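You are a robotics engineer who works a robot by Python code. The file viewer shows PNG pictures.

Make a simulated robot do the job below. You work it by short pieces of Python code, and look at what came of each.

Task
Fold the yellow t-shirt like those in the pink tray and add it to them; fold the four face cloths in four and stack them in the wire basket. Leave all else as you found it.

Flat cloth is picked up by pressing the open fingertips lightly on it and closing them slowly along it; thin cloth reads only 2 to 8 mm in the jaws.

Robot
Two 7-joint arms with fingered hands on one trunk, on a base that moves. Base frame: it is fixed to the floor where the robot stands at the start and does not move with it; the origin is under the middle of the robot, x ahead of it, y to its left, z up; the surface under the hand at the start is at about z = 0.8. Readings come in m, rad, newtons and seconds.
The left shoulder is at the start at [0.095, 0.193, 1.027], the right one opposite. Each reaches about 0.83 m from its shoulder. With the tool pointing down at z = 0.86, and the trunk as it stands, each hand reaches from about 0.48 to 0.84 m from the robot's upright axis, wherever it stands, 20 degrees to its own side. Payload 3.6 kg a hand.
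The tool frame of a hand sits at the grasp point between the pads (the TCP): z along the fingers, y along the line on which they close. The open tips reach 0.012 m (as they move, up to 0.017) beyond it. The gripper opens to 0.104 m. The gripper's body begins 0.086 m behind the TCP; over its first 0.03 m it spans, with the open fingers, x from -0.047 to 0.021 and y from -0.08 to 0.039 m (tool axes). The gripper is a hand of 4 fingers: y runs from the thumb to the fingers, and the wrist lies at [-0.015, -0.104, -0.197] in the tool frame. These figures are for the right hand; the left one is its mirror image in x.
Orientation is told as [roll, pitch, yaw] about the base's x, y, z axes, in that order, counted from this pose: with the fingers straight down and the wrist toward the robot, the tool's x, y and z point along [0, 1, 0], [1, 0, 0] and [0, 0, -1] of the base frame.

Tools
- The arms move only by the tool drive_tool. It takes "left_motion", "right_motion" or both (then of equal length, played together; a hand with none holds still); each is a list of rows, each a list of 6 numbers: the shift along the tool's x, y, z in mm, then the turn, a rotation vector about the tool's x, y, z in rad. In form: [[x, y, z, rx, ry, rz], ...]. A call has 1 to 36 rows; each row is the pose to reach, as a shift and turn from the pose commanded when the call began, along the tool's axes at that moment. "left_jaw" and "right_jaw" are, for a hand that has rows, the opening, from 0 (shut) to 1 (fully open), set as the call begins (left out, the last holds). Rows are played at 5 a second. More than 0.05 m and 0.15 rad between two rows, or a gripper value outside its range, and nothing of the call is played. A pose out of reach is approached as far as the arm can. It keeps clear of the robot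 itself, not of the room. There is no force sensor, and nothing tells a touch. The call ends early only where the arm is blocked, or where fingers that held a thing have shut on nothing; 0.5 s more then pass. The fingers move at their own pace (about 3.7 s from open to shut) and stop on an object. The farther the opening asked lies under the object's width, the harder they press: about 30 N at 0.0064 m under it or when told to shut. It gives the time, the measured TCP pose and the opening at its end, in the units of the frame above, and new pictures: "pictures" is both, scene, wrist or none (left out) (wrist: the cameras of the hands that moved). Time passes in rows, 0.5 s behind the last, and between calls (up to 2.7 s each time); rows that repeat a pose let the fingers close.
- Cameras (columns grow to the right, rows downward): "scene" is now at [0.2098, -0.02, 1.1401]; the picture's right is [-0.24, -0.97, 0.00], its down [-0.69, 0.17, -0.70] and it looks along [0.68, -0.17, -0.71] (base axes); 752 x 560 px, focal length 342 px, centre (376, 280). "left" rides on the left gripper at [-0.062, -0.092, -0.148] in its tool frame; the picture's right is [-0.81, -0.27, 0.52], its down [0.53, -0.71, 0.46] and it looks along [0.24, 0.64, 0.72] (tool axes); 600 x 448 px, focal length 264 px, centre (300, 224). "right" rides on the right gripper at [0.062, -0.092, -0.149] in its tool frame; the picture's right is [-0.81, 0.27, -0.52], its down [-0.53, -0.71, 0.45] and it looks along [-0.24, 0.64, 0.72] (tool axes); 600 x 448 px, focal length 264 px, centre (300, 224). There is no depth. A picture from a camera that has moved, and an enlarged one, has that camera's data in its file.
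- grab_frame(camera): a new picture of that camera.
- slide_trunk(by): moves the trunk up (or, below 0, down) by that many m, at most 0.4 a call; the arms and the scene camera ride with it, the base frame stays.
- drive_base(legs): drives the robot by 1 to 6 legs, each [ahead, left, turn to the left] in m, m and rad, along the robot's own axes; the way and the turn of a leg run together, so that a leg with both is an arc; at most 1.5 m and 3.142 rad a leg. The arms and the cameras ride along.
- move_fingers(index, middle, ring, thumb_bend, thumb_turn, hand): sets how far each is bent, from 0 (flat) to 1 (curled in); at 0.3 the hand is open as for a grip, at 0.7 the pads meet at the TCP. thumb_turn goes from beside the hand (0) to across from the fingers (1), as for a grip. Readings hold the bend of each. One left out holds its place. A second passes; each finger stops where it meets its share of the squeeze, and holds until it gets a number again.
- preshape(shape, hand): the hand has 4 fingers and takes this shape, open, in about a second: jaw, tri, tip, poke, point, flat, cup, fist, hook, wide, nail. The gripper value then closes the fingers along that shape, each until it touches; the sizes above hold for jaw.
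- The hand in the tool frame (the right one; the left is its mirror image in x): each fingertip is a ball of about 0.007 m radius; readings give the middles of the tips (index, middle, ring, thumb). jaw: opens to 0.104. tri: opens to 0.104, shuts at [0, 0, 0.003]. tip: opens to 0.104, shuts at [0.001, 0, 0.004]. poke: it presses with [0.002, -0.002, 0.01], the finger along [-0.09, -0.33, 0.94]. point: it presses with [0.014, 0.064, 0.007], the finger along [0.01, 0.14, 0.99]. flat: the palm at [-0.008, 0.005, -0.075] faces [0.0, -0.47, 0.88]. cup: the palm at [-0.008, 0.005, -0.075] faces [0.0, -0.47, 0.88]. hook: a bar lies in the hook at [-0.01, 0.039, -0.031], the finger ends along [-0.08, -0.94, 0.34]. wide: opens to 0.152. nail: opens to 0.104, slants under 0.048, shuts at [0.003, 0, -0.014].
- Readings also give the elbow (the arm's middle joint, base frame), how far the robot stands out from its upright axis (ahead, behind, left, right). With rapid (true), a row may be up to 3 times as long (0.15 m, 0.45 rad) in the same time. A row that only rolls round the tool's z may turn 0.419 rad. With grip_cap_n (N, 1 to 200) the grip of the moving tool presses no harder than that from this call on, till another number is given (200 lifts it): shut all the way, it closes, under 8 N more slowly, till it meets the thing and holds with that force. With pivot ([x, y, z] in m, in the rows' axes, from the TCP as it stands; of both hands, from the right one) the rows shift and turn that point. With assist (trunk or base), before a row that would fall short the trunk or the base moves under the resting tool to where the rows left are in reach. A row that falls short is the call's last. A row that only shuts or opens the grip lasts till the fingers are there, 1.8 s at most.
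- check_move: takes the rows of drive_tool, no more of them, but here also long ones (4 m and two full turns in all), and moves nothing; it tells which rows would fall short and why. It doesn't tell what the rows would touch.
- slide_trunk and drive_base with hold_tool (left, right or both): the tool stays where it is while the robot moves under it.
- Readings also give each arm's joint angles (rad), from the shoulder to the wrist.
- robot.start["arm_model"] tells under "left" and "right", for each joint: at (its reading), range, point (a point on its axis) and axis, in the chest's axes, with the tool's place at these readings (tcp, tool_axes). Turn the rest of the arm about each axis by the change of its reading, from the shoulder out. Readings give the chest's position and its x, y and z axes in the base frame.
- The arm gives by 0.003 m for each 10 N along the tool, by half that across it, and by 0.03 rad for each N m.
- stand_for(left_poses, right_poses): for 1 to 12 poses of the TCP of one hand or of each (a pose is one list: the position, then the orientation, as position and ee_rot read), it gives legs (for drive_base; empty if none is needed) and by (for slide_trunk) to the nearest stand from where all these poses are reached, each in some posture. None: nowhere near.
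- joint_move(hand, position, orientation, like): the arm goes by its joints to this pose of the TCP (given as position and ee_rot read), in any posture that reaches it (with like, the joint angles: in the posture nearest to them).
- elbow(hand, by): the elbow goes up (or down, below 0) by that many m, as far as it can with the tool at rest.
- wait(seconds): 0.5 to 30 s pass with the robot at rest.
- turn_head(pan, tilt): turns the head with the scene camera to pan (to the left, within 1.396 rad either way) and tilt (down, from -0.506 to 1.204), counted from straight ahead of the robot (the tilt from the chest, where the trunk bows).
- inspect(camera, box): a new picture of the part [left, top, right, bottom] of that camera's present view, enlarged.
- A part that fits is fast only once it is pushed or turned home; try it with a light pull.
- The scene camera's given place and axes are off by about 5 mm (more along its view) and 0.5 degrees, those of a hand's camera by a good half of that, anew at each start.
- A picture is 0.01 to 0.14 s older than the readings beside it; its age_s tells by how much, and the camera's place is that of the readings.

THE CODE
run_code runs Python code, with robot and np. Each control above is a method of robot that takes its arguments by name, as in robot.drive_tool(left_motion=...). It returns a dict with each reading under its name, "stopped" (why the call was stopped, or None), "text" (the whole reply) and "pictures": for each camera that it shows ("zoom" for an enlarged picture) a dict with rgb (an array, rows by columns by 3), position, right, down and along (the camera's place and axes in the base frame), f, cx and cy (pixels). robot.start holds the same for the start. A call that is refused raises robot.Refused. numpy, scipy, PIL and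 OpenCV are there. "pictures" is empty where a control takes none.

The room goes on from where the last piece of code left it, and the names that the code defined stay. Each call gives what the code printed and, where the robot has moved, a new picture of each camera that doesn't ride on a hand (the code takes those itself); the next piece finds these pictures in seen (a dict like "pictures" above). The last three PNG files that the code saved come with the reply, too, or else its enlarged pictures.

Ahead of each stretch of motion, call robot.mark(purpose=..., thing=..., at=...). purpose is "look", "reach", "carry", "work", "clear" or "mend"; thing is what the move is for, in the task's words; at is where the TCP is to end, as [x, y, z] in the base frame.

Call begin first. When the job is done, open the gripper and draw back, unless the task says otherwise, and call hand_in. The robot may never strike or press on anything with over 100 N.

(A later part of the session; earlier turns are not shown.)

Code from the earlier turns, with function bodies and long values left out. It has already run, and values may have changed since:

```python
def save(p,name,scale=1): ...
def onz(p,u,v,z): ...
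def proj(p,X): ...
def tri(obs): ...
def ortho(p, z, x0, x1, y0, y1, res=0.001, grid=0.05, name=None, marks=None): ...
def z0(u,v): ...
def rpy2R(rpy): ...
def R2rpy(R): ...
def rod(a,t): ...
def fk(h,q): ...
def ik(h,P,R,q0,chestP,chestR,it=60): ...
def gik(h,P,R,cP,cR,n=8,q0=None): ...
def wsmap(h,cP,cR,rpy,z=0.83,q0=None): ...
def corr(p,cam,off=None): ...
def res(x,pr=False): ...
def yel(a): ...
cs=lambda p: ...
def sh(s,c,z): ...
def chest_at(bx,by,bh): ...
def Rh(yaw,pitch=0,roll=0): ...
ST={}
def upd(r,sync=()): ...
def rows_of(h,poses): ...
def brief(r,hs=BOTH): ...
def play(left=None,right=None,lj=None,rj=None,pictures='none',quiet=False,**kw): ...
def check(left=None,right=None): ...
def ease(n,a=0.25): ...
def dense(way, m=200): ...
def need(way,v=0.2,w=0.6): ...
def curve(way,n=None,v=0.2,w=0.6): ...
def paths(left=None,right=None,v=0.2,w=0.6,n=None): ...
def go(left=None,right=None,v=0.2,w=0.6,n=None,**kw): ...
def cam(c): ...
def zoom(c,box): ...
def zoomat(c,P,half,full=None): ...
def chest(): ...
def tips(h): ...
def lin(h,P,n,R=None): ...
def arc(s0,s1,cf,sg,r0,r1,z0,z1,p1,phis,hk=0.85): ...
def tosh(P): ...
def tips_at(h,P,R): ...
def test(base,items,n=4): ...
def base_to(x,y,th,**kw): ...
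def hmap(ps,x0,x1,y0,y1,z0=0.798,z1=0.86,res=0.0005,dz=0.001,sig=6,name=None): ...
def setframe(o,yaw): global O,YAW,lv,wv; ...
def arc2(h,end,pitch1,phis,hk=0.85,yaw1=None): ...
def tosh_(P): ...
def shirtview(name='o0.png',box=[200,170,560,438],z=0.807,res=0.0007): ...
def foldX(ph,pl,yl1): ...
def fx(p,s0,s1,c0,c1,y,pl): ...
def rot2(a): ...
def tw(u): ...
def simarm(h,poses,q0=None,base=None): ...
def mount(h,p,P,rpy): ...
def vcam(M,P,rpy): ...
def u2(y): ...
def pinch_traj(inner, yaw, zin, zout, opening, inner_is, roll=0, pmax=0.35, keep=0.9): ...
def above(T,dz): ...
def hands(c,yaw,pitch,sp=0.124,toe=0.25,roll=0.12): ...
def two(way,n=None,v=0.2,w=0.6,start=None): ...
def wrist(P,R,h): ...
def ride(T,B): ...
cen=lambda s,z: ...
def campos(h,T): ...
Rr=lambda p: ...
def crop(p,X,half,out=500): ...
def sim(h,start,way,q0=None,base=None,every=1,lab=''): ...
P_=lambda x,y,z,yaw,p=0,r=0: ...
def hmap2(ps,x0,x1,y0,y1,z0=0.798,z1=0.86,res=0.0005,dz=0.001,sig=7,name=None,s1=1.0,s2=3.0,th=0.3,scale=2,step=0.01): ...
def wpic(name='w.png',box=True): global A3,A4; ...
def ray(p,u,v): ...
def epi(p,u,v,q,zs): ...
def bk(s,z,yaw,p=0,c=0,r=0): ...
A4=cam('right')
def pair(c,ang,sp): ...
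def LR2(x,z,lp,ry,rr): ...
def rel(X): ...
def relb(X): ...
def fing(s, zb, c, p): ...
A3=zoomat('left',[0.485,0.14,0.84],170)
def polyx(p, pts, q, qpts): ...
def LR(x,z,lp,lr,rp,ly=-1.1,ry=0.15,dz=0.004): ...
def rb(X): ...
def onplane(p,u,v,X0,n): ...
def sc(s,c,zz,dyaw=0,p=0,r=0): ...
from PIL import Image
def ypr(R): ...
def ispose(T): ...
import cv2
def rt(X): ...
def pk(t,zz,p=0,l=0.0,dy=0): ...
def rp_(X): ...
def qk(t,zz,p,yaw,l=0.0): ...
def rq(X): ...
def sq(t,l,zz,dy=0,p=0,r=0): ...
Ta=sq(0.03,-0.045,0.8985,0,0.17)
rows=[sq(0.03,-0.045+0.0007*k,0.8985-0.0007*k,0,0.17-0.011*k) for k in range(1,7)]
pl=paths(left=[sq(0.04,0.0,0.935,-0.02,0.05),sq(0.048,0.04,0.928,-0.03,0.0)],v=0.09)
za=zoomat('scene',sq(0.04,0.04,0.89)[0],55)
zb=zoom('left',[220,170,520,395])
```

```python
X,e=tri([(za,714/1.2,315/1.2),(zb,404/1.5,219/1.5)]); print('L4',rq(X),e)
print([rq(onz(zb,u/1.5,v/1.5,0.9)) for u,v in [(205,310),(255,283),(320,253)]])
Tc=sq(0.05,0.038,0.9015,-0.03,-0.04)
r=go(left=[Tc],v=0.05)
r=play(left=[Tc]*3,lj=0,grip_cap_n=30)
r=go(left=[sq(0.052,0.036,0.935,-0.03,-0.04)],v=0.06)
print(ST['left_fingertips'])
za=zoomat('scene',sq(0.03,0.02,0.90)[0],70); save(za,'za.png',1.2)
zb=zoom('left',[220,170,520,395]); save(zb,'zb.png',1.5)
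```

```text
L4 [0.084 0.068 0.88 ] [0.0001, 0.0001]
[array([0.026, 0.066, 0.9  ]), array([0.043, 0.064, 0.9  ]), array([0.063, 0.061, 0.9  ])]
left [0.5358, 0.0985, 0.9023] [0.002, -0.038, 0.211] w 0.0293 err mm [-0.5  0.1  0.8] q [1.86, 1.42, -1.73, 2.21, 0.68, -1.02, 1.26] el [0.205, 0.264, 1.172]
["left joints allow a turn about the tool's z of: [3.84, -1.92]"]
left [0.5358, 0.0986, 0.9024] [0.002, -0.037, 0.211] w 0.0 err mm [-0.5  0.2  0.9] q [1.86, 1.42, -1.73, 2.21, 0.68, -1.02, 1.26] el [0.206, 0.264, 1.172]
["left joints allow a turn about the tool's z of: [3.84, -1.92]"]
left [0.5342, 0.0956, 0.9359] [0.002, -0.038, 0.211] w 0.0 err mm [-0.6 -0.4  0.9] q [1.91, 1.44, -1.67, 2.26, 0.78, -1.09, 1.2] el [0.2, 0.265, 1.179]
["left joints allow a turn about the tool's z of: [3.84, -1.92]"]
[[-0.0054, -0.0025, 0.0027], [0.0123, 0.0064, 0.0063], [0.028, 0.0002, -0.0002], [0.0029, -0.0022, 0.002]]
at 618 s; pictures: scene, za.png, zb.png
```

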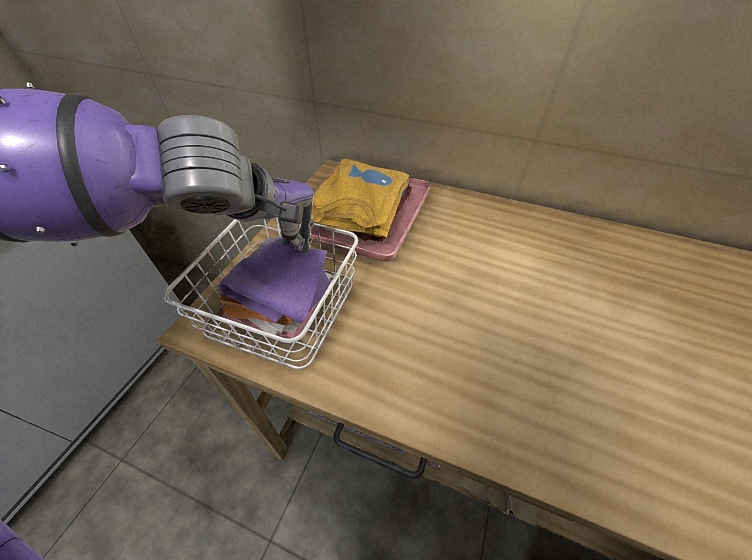

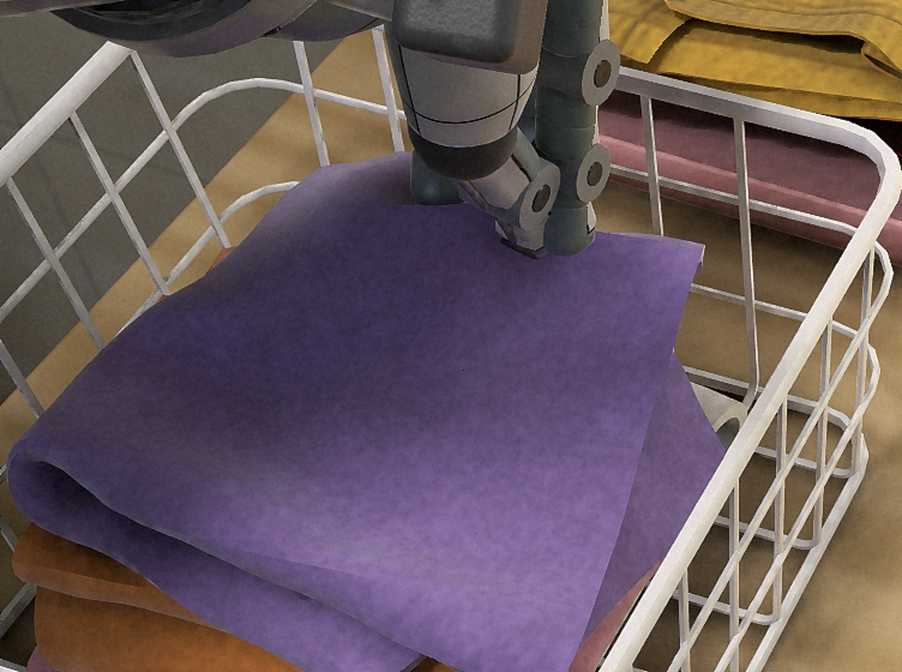

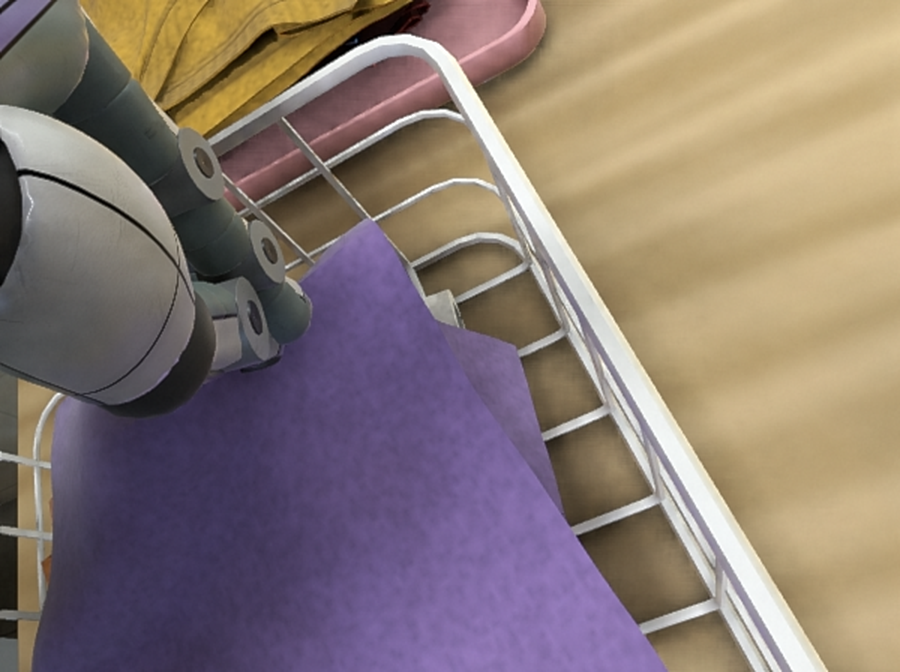

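```python
TE=P_(0.685,-0.365,0.822,-0.35,0)
way=[P_(0.535,0.07,1.01,0.15,-0.02),P_(0.53,0.0,1.07,0.05,0.0),P_(0.535,-0.09,1.06,-0.08,0),P_(0.56,-0.18,0.97,-0.2,0),P_(0.61,-0.26,0.87,-0.28,0)]
way2=[P_(0.655,-0.325,0.835,-0.32,0),TE]
t=check(left=way+way2); assert 'short' not in t
robot.mark(purpose='mend',thing='purple face cloth',at=[float(v) for v in TE[0]])
r=go(left=way,v=0.15)
print(ST['left_fingertips'])
r=robot.turn_head(pan=0.0,tilt=0.85); upd(r)
wpic(box=False)
```

```text
check: every row is in reach
left fingertips at the last pose, as now bent (base frame): [[0.68, -0.37, 0.821], [0.694, -0.356, 0.817], [0.694, -0.339, 0.823], [0.683, -0.361, 0.821]]
left [0.6099, -0.2601, 0.8709] [0.0, 0.002, -0.278] w 0.0 err mm [-0.1 -0.1  0.9] q [1.87, 0.36, -1.77, 1.78, 0.73, -1.13, 1.34] el [0.439, 0.054, 1.135]
["left joints allow a turn about the tool's z of: [0.698, -2.269]"]
[[-0.0054, -0.0025, 0.0027], [0.0123, 0.0064, 0.0063], [0.028, 0.0002, -0.0002], [0.003, -0.0019, 0.0016]]
at 624 s; pictures: scene, w.png
```

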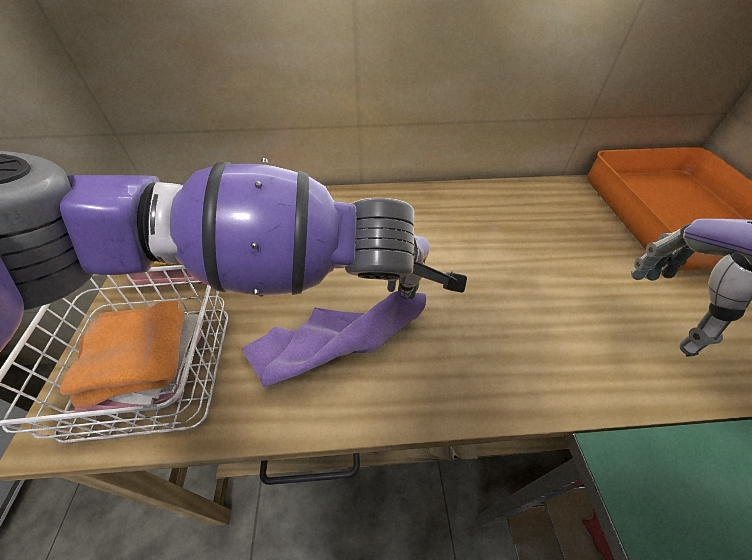

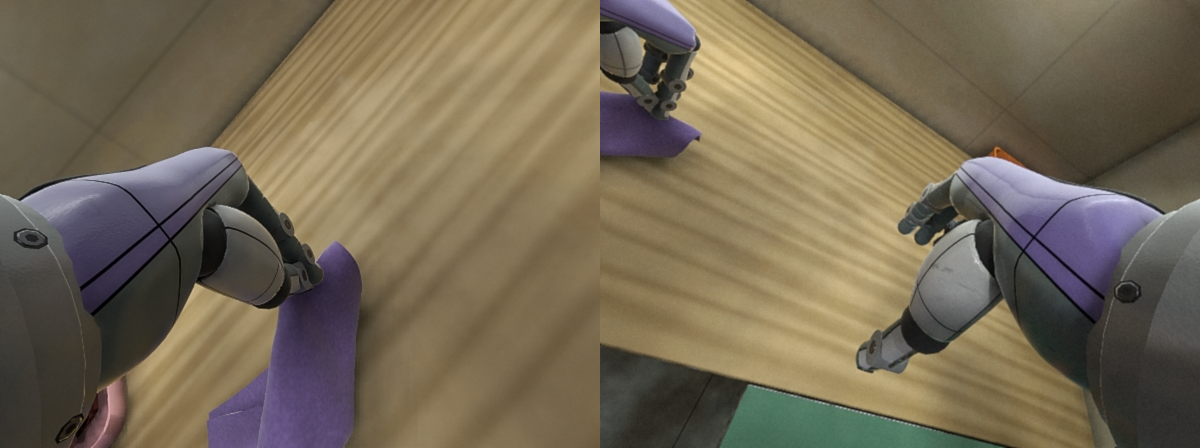

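```python
z=zoom('scene',[225,255,445,410]); save(z,'z.png',1.4)
ortho(z,0.81,0.42,0.72,-0.32,0.04,res=0.0005,name='o.png')
zb=zoomat('scene',[0.49,0.14,0.87],90); save(zb,'zb.png',1.0)
```

```text
at 624 s; pictures: z.png, o.png, zb.png
```

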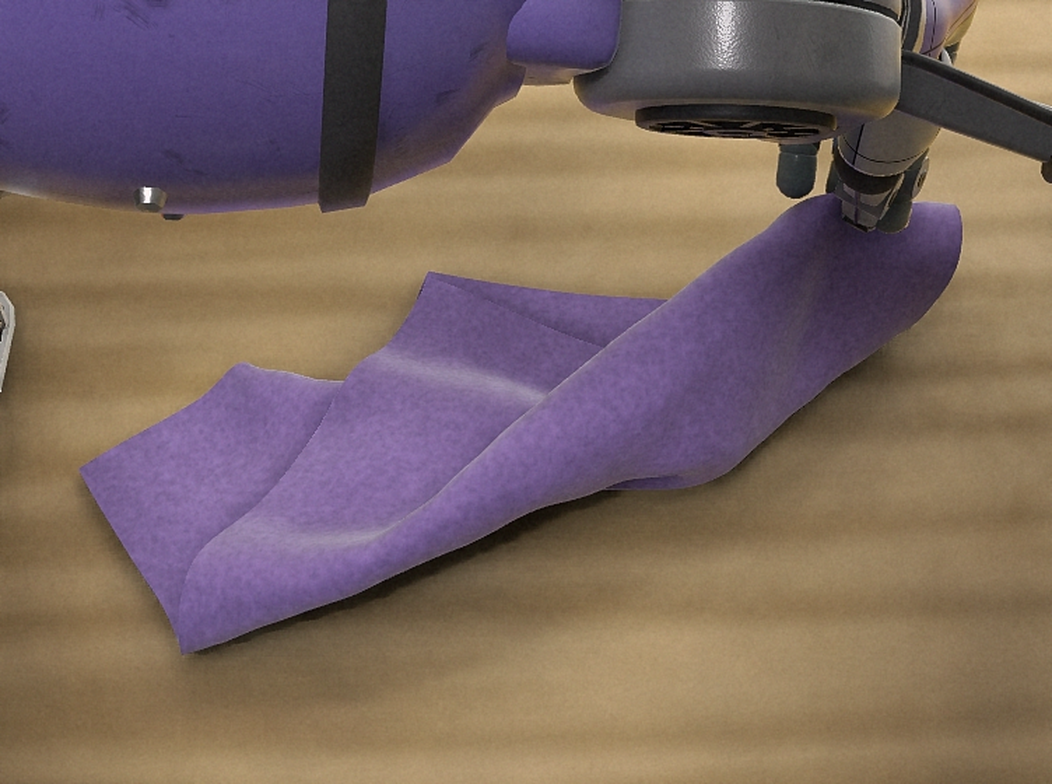

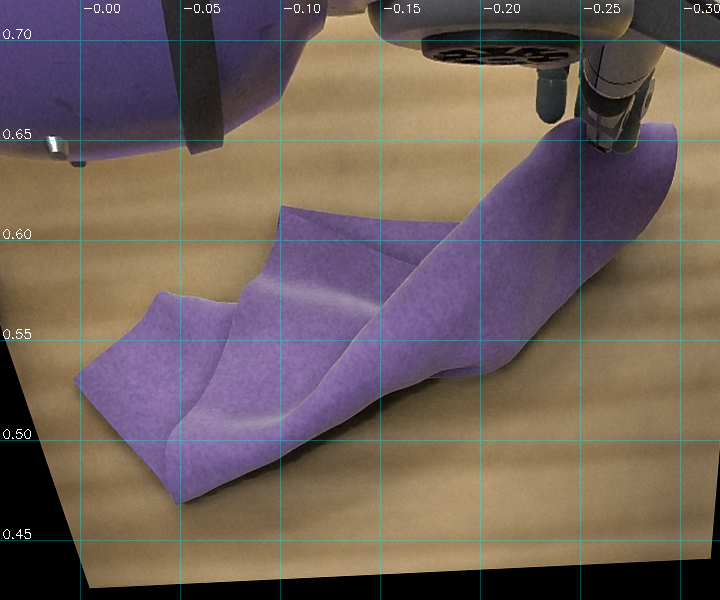

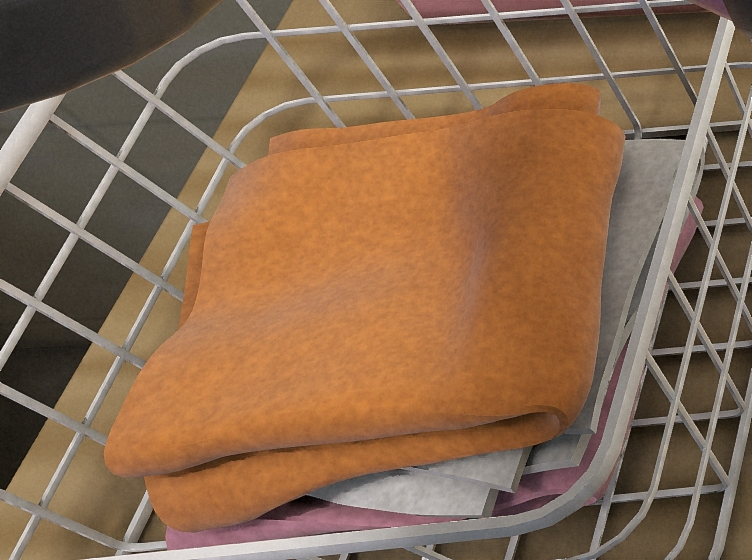

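```python
TE=P_(0.70,-0.385,0.82,-0.35,0)
way2=[P_(0.655,-0.325,0.835,-0.32,0),TE]
t=check(left=way2); assert 'short' not in t
r=go(left=way2,v=0.14)
robot.mark(purpose='clear',thing='purple face cloth',at=[0.66,-0.2,0.90])
r=play(left=[TE]*3,lj=0.27)
r=go(left=[P_(0.698,-0.38,0.865,-0.36),P_(0.68,-0.28,0.90,-0.7),P_(0.66,-0.17,0.905,-1.1)],v=0.16)
r=robot.turn_head(pan=-0.2,tilt=0.85); upd(r)
z=zoomat('scene',[0.64,-0.27,0.81],120); save(z,'z.png',1.3)
ortho(z,0.808,0.48,0.80,-0.46,-0.06,res=0.0005,name='o.png')
wpic(box=False)
```

```text
check: every row is in reach
left fingertips at the last pose, as now bent (base frame): [[0.695, -0.39, 0.819], [0.709, -0.376, 0.815], [0.709, -0.359, 0.821], [0.699, -0.382, 0.819]]
left [0.6995, -0.3856, 0.8224] [0.0, 0.005, -0.351] w 0.0 err mm [-0.5 -0.6  2.4] q [1.7, -0.18, -1.62, 0.83, 0.83, -0.88, 0.88] el [0.434, -0.115, 1.088]
["left joints allow a turn about the tool's z of: [0.524, -0.524]"]
left [0.6995, -0.3855, 0.8211] [-0.002, 0.002, -0.351] w 0.0218 err mm [-0.5 -0.5  1.1] q [1.69, -0.18, -1.63, 0.84, 0.82, -0.88, 0.88] el [0.434, -0.114, 1.088]
["left joints allow a turn about the tool's z of: [0.524, -0.524]"]
left [0.6592, -0.1703, 0.9063] [-0.002, -0.003, -1.096] w 0.0296 err mm [-0.8 -0.3  1.3] q [1.77, 0.59, -1.45, 1.45, 1.58, -0.91, -0.37] el [0.406, 0.118, 1.123]
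["left joints allow a turn about the tool's z of: [1.047, -3.142]"]
at 632 s; pictures: scene, z.png, o.png, w.png
```

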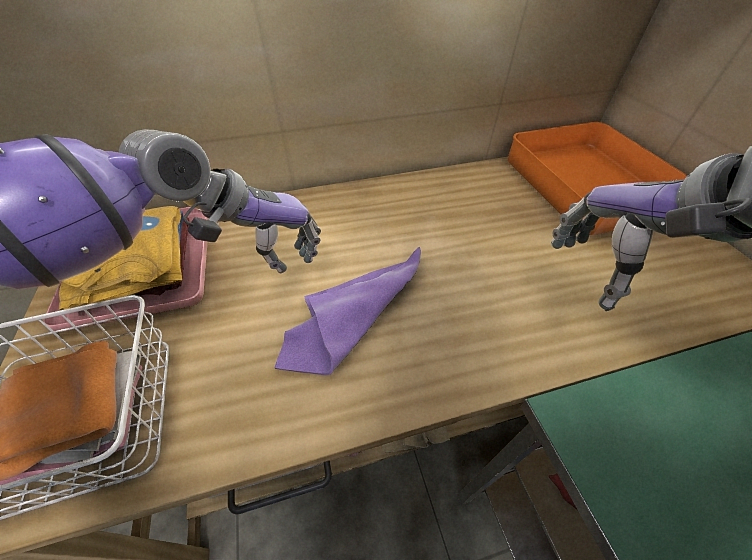

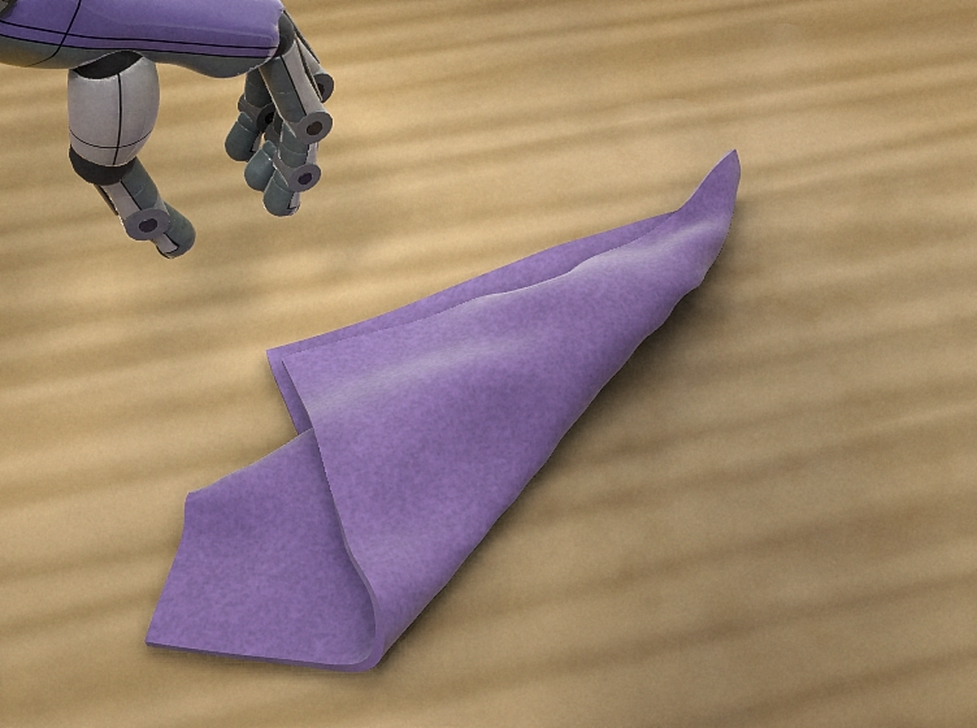

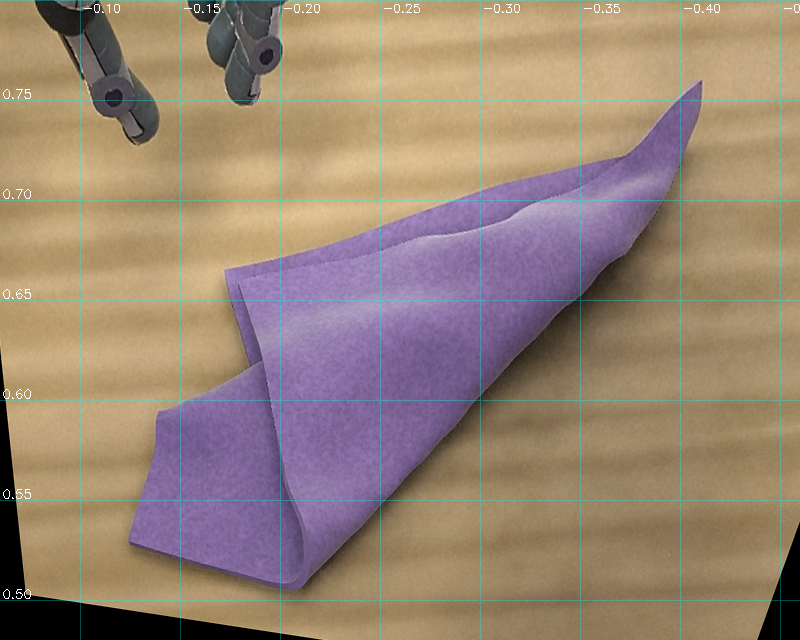

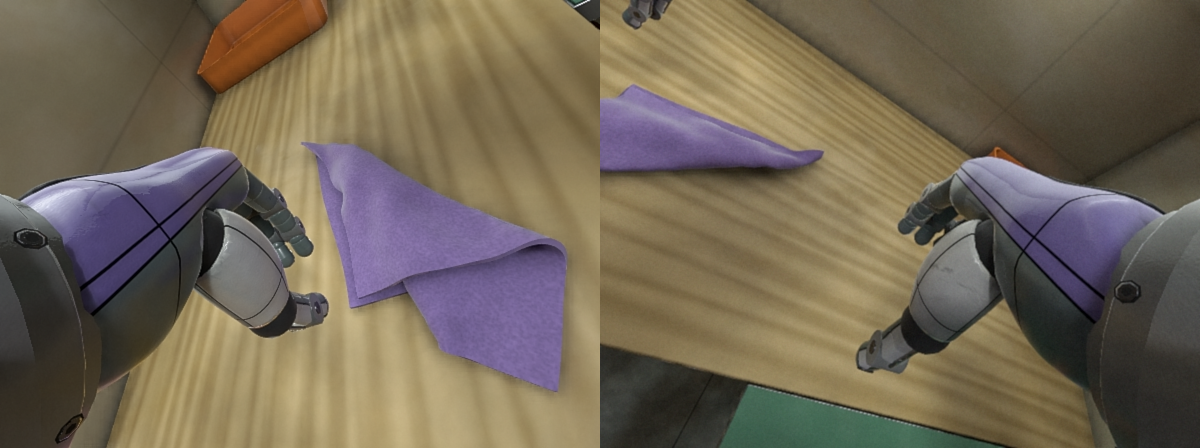

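```python
z1=zoomat('scene',[0.655,-0.19,0.81],32); z2=zoomat('scene',[0.725,-0.385,0.82],32)
zl=zoomat('left',[0.655,-0.19,0.81],50); zl2=zoomat('left',[0.725,-0.385,0.82],40); zr=zoomat('right',[0.725,-0.385,0.82],40)
a=np.hstack([np.array(z1['rgb']),np.array(z2['rgb'])]); Image.fromarray(a.astype('uint8')).save('a.png')
b=np.hstack([np.array(zl['rgb']),np.array(zl2['rgb']),np.array(zr['rgb'])]); Image.fromarray(b.astype('uint8')).save('b.png')
print(tri([(z,736/1.3,150/1.3),(A3,303,143),(A4,223,151)]))
```

```text
(array([ 0.74464593, -0.40481927,  0.82046356]), [0.0021, 0.0016, 0.0008])
at 632 s; pictures: a.png, b.png
```

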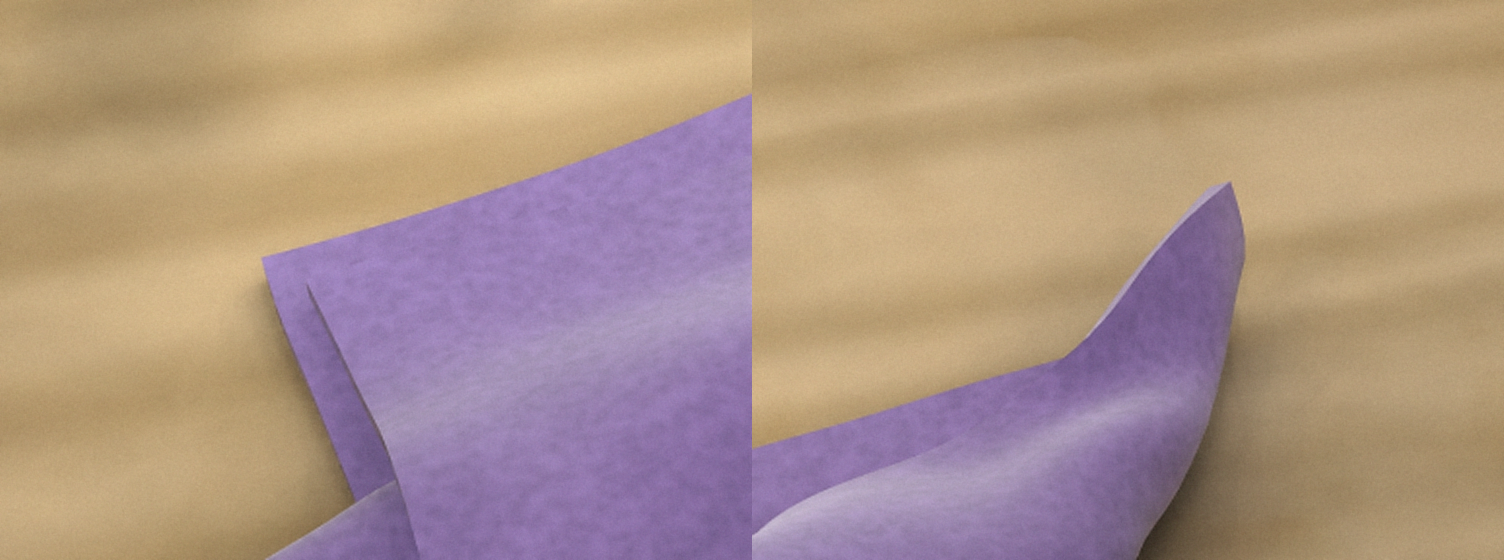

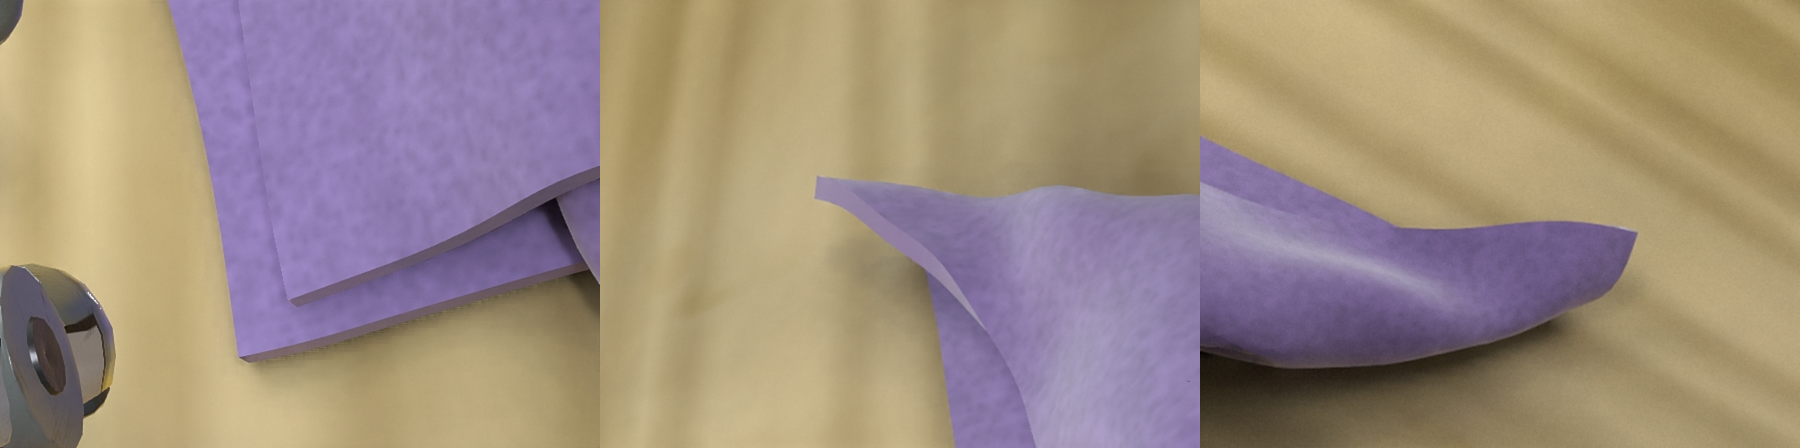

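```python
Q1,e1=tri([(z1,307,284),(zl,290,298)]); Q3,e3=tri([(z1,262,257),(zl,239,355)]); print(Q1,e1,Q3,e3)
print('far edge',[np.round(onz(zl,u,v,0.81),4) for u,v in [(275,230),(255,130),(242,20)]])
print('left edge',[np.round(onz(zl,u,v,0.811),4) for u,v in [(380,265),(460,233)]], tri([(z1,385,440),(zl,545,187)]))
poly=np.array([(217,178),(235,180),(270,203),(320,240),(355,282),(385,328),(410,370)],float)
pts=np.vstack([np.linspace(poly[i],poly[i+1],30) for i in range(len(poly)-1)])
for (u,v) in [(1230,182),(1195,208),(1160,247),(1125,292),(1095,332),(1062,358)]:
    best=min(((tri([(z2,u-752,v),(zl2,a,b)])) for a,b in pts),key=lambda r:r[1][0])
    print(np.round(best[0],4),best[1], np.round(proj(zr,best[0])[:2]))
print('side edge',tri([(z2,1245-752,255),(zr,1615-1200,288)]))
```

```text
[ 0.65688741 -0.17906727  0.81002216] [0.0003, 0.0003] [ 0.66726312 -0.17141024  0.80493149] [0.0005, 0.0005]
far edge [array([ 0.6594, -0.1897,  0.81  ]), array([ 0.6634, -0.2068,  0.81  ]), array([ 0.6666, -0.2271,  0.81  ])]
left edge [array([ 0.642 , -0.1835,  0.811 ]), array([ 0.6298, -0.1882,  0.811 ])] (array([ 0.61482519, -0.19122714,  0.82400178]), [0.0007, 0.0007])
[ 0.7473 -0.4067  0.8206] [0.0001, 0.0001] [443. 231.]
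[ 0.7384 -0.3981  0.8243] [0.0001, 0.0001] [395. 218.]
[ 0.7308 -0.3903  0.8235] [0.0, 0.0] [345. 218.]
[ 0.7235 -0.3828  0.8213] [0.0001, 0.0001] [294. 221.]
[ 0.7186 -0.3768  0.8174] [0.0, 0.0] [252. 229.]
[ 0.7143 -0.3703  0.8165] [0.0, 0.0] [213. 224.]
side edge (array([ 0.73789931, -0.40811062,  0.81106599]), [0.0006, 0.0006])
at 632 s; pictures: none, as the robot has not moved
```

```python
TL=P_(0.646,-0.2096,0.818,-1.247); TR=P_(0.728,-0.3945,0.8175,0.72)
wl=[P_(0.652,-0.195,0.87,-1.2),above(TL,0.024)]; wr=[P_(0.64,-0.45,0.93,0.4),P_(0.72,-0.40,0.875,0.68),above(TR,0.028)]
pl=paths(left=wl,right=wr,v=0.17)
t=check(left=pl['left']+[TL],right=pl['right']+[TR]); assert 'short' not in t
robot.mark(purpose='reach',thing='purple face cloth',at=[float(v) for v in TL[0]])
r=play(left=pl['left'],right=pl['right'],rj=0.28)
zl=zoomat('left',[0.65,-0.205,0.81],75); zr=zoomat('right',[0.728,-0.3945,0.812],75)
ims=[]
for h,p,zz in (('left',zl,0.811),('right',zr,0.814)):
    im=np.ascontiguousarray(np.array(p['rgb']).astype('uint8'))
    for t in tips(h):
        u,v=proj(p,np.r_[t[:2],zz])[:2]; cv2.circle(im,(int(u),int(v)),6,(255,0,0),2)
    ims.append(im)
Image.fromarray(np.hstack(ims)).save('b.png')
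print(ST['right_width'])
```

```text
check: every row is in reach
left fingertips at the last pose, as now bent (base frame): [[0.647, -0.232, 0.815], [0.663, -0.226, 0.815], [0.679, -0.222, 0.818], [0.639, -0.189, 0.816]]
right fingertips at the last pose, as now bent (base frame): [[0.76, -0.358, 0.814], [0.771, -0.371, 0.814], [0.783, -0.382, 0.818], [0.69, -0.427, 0.815]]
left [0.6456, -0.2102, 0.8428] [-0.002, 0.0, -1.248] w 0.0296 err mm [-0.4 -0.6  0.8] q [1.67, 0.46, -1.48, 1.33, 1.61, -0.85, -0.57] el [0.414, 0.084, 1.09]
right [0.728, -0.3936, 0.8453] [0.0, -0.003, 0.716] w 0.0269 err mm [-0.   0.9 -0.2] q [1.48, 0.7, -1.1, 1.27, 1.29, -0.89, -0.23] el [0.398, -0.597, 1.066]
["left joints allow a turn about the tool's z of: [0.873, -2.967]", "right joints allow a turn about the tool's z of: [2.443, -0.698]"]
0.0269
at 635 s; pictures: scene, b.png
```

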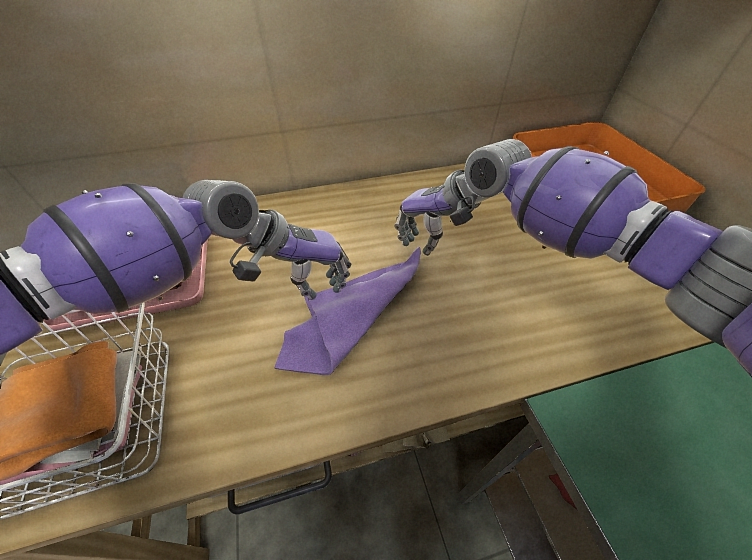

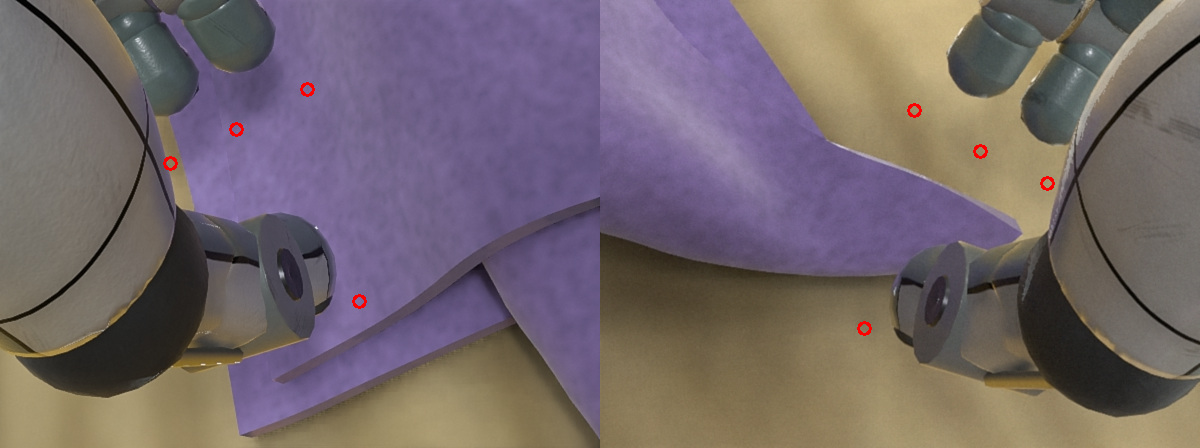

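```python
r=go(left=[TL],right=[TR],v=0.06)
robot.mark(purpose='work',thing='purple face cloth',at=[0.675,-0.168,1.085])
r=play(left=[TL]*3,right=[TR]*3,lj=0,rj=0,grip_cap_n=30)
r=go(left=[P_(0.648,-0.206,0.852,-1.24,-0.01,0.02)],right=[P_(0.722,-0.392,0.85,0.66,-0.01,0.01)],v=0.08)
print(ST['left_fingertips']);print(ST['right_fingertips'])
wpic()
z=zoomat('scene',[0.66,-0.28,0.83],110); save(z,'z.png',1.2)
```

```text
left [0.6456, -0.2103, 0.8192] [-0.002, 0.0, -1.248] w 0.0296 err mm [-0.4 -0.7  1.2] q [1.62, 0.44, -1.48, 1.29, 1.6, -0.83, -0.61] el [0.412, 0.078, 1.077]
right [0.7277, -0.3936, 0.8178] [0.0, -0.003, 0.716] w 0.0269 err mm [-0.3  0.9  0.3] q [1.44, 0.67, -1.1, 1.22, 1.29, -0.84, -0.28] el [0.396, -0.59, 1.055]
["left joints allow a turn about the tool's z of: [0.873, -2.967]", "right joints allow a turn about the tool's z of: [2.269, -0.698]"]
left [0.6459, -0.21, 0.8198] [-0.002, 0.0, -1.248] w 0.0 err mm [-0.1 -0.4  1.8] q [1.63, 0.44, -1.48, 1.29, 1.6, -0.83, -0.61] el [0.412, 0.078, 1.077]
right [0.7276, -0.3934, 0.8178] [-0.002, -0.003, 0.716] w 0.0 err mm [-0.4  1.1  0.3] q [1.44, 0.67, -1.1, 1.22, 1.29, -0.84, -0.28] el [0.396, -0.59, 1.055]
["left joints allow a turn about the tool's z of: [0.873, -2.967]", "right joints allow a turn about the tool's z of: [2.269, -0.698]"]
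left [0.6473, -0.2059, 0.8531] [0.023, -0.012, -1.239] w 0.0 err mm [-0.7  0.1  1.1] q [1.7, 0.5, -1.49, 1.38, 1.59, -0.83, -0.53] el [0.413, 0.093, 1.096]
right [0.7222, -0.3915, 0.8504] [0.009, -0.01, 0.662] w 0.0 err mm [0.2 0.5 0.4] q [1.48, 0.73, -1.13, 1.34, 1.24, -0.88, -0.11] el [0.394, -0.605, 1.069]
["left joints allow a turn about the tool's z of: [1.047, -3.142]", "right joints allow a turn about the tool's z of: [2.443, -0.873]"]
[[-0.0066, 0.005, 0.0055], [0.0074, 0.0035, 0.0036], [0.0288, 0.0003, 0.0005], [-0.0025, -0.0092, 0.0035]]
[[0.0066, 0.0067, 0.0047], [-0.0125, 0.0003, 0.0043], [-0.0269, 0.0005, 0.0005], [0.0004, -0.0054, 0.0037]]
at 639 s; pictures: scene, w.png, z.png
```

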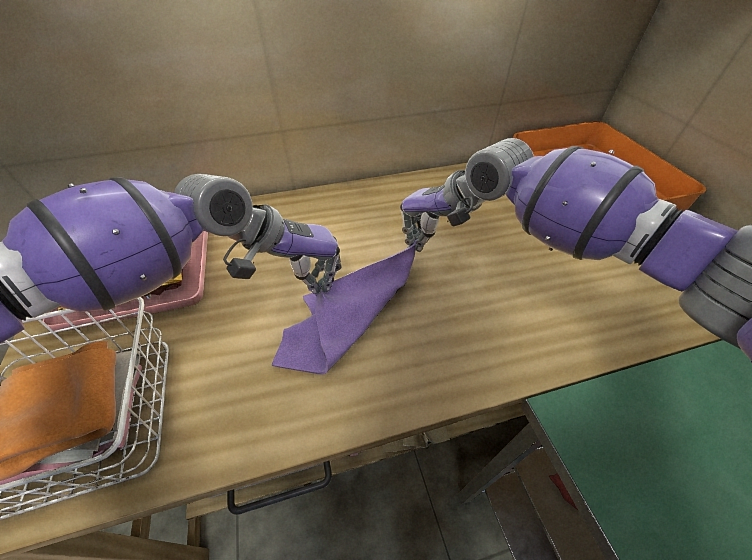

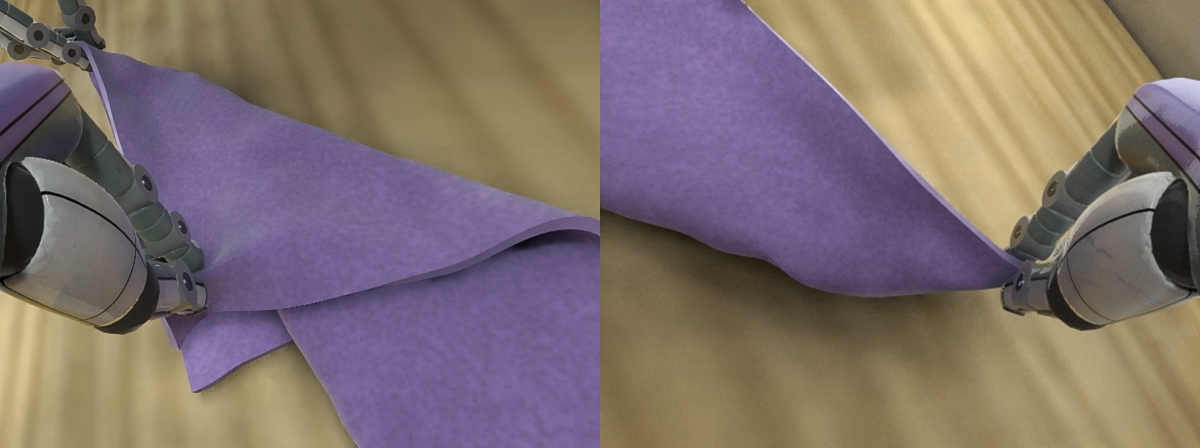

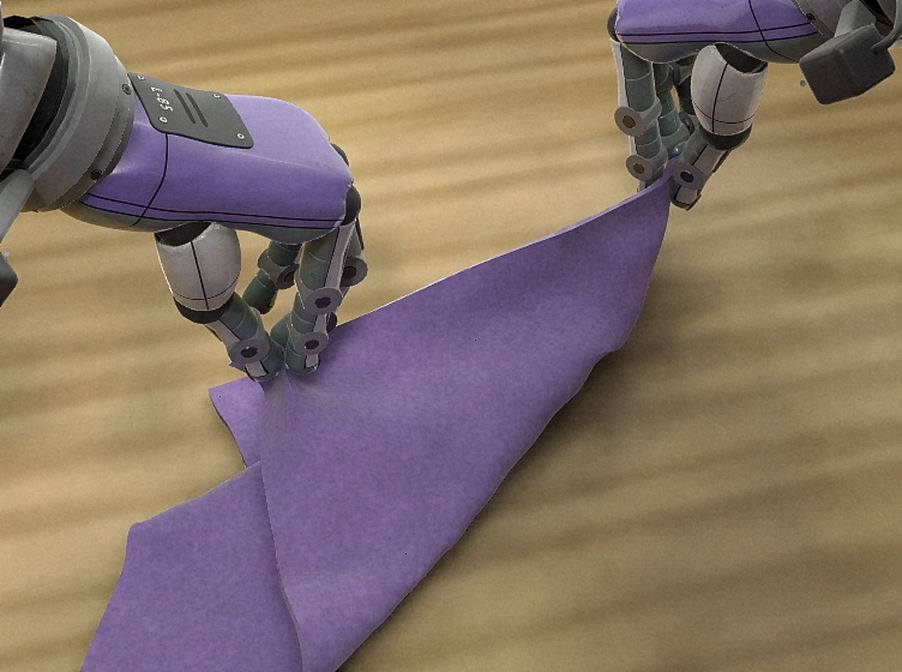

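```python
yl,yr=-0.167,-0.370
hangL,hangR=LR(0.675,1.088,-0.3,0.45,-0.33)
midL=P_(0.658,-0.186,0.93,-1.18,-0.11,0.19); midR=P_(0.70,-0.384,0.927,0.48,-0.1,0.05)
mid2L=P_(0.667,-0.173,1.01,-1.13,-0.21,0.34); mid2R=P_(0.682,-0.375,1.006,0.3,-0.22,0.07)
pp=two([(midL,midR),(mid2L,mid2R),(hangL,hangR)],v=0.15)
print([round(float(np.linalg.norm(a[0]-b[0])),4) for a,b in zip(pp['left'],pp['right'])])
r=play(**pp)
print(ST['left_fingertips']);print(ST['right_fingertips'])
z=zoomat('scene',[0.67,-0.27,0.93],140); save(z,'z.png',1.2)
wpic(box=False)
```

```text
[0.2004, 0.201, 0.2017, 0.2024, 0.2025, 0.2025, 0.2026, 0.2028, 0.203, 0.2031, 0.203]
left [0.6748, -0.1673, 1.0924] [0.443, -0.3, -1.098] w 0.0 err mm [-0.2 -0.3  0.4] q [1.96, 0.79, -1.33, 1.89, 1.15, -0.81, 0.01] el [0.376, 0.169, 1.182]
right [0.675, -0.3693, 1.0883] [0.096, -0.33, 0.147] w 0.0 err mm [0.  0.7 0.3] q [1.63, 0.91, -0.91, 2.06, 0.79, -1.3, 0.92] el [0.376, -0.651, 1.126]
["left joints allow a turn about the tool's z of: [2.967, -1.745]", "right joints allow a turn about the tool's z of: [2.094, -3.491]"]
[[-0.0066, 0.005, 0.0055], [0.0069, 0.0057, 0.0055], [0.0288, 0.0003, 0.0005], [-0.0025, -0.0092, 0.0035]]
[[0.0066, 0.0067, 0.0047], [-0.0125, 0.0003, 0.0043], [-0.0269, 0.0005, 0.0005], [0.0004, -0.0041, 0.0032]]
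at 643 s; pictures: scene, z.png, w.png
```

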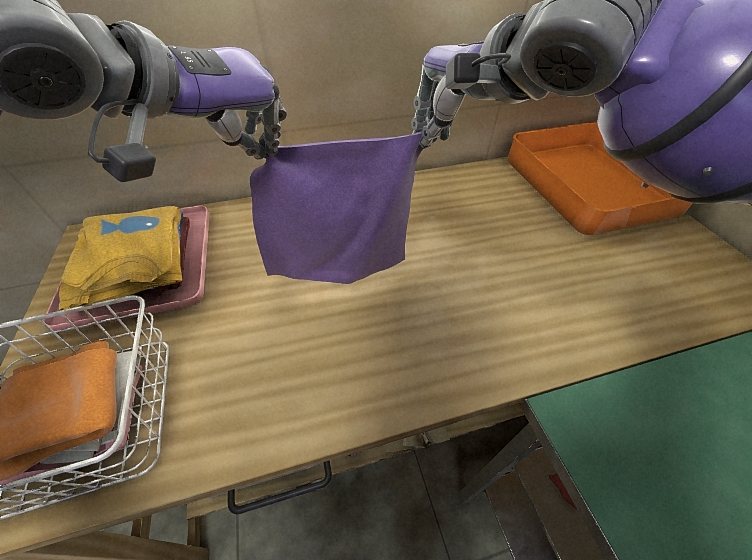

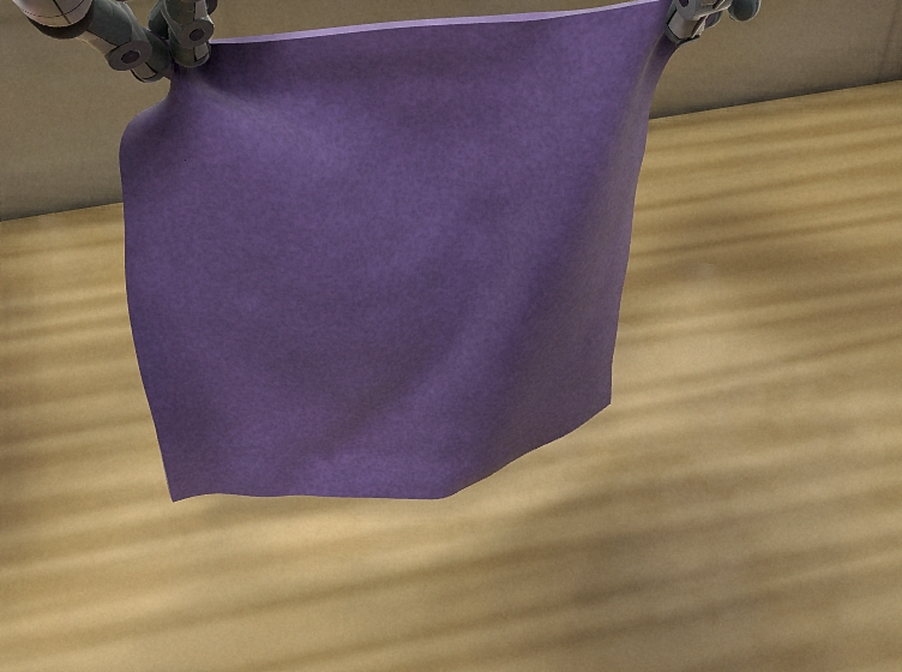

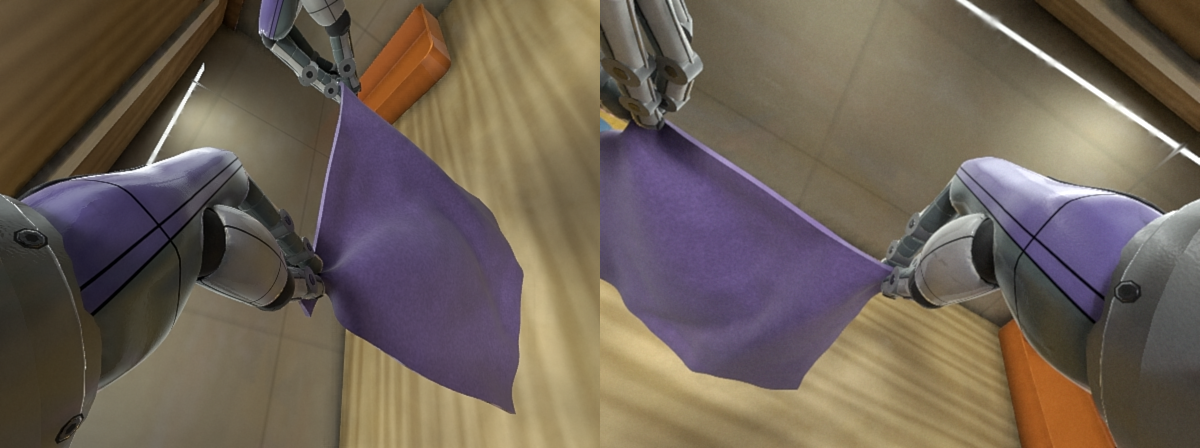

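```python
robot.mark(purpose='work',thing='purple face cloth',at=[0.542,-0.167,0.919])
def LRp(x,zz,lp,lr,rp): 
    a,b=LR(x,zz,lp,lr,rp); return (a,above(b,0.008))
way=[LRp(0.708,1.047,-0.3,0.45,-0.35),LRp(0.654,0.997,-0.3,0.45,-0.3),LRp(0.582,0.945,-0.28,0.42,-0.2),LRp(0.538,0.915,-0.26,0.37,-0.1)]
pp=two(way,v=0.12)
t=check(left=pp['left'],right=pp['right']); assert 'short' not in t
r=play(**pp)
p=cam('scene')
ortho(p,0.806,0.50,0.80,-0.46,-0.08,res=0.0005,name='o.png')
wpic(box=False)
```

```text
check: every row is in reach
left fingertips at the last pose, as now bent (base frame): [[0.536, -0.175, 0.914], [0.547, -0.168, 0.919], [0.56, -0.153, 0.93], [0.534, -0.161, 0.913]]
right fingertips at the last pose, as now bent (base frame): [[0.543, -0.361, 0.92], [0.541, -0.381, 0.918], [0.542, -0.396, 0.921], [0.534, -0.37, 0.92]]
left [0.5371, -0.1674, 0.9196] [0.37, -0.258, -1.1] w 0.0 err mm [-0.9 -0.4  0.6] q [1.48, 0.97, -1.4, 2.31, 0.52, -0.77, 0.37] el [0.307, 0.207, 1.09]
right [0.5382, -0.3692, 0.9231] [0.101, -0.105, 0.152] w 0.0 err mm [0.2 0.8 0.1] q [1.26, 1.1, -1.06, 2.41, 0.56, -1.27, 1.2] el [0.306, -0.687, 1.085]
["left joints allow a turn about the tool's z of: [4.538, -2.443]", "right joints allow a turn about the tool's z of: [1.571, -4.189]"]
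at 646 s; pictures: scene, o.png, w.png
```

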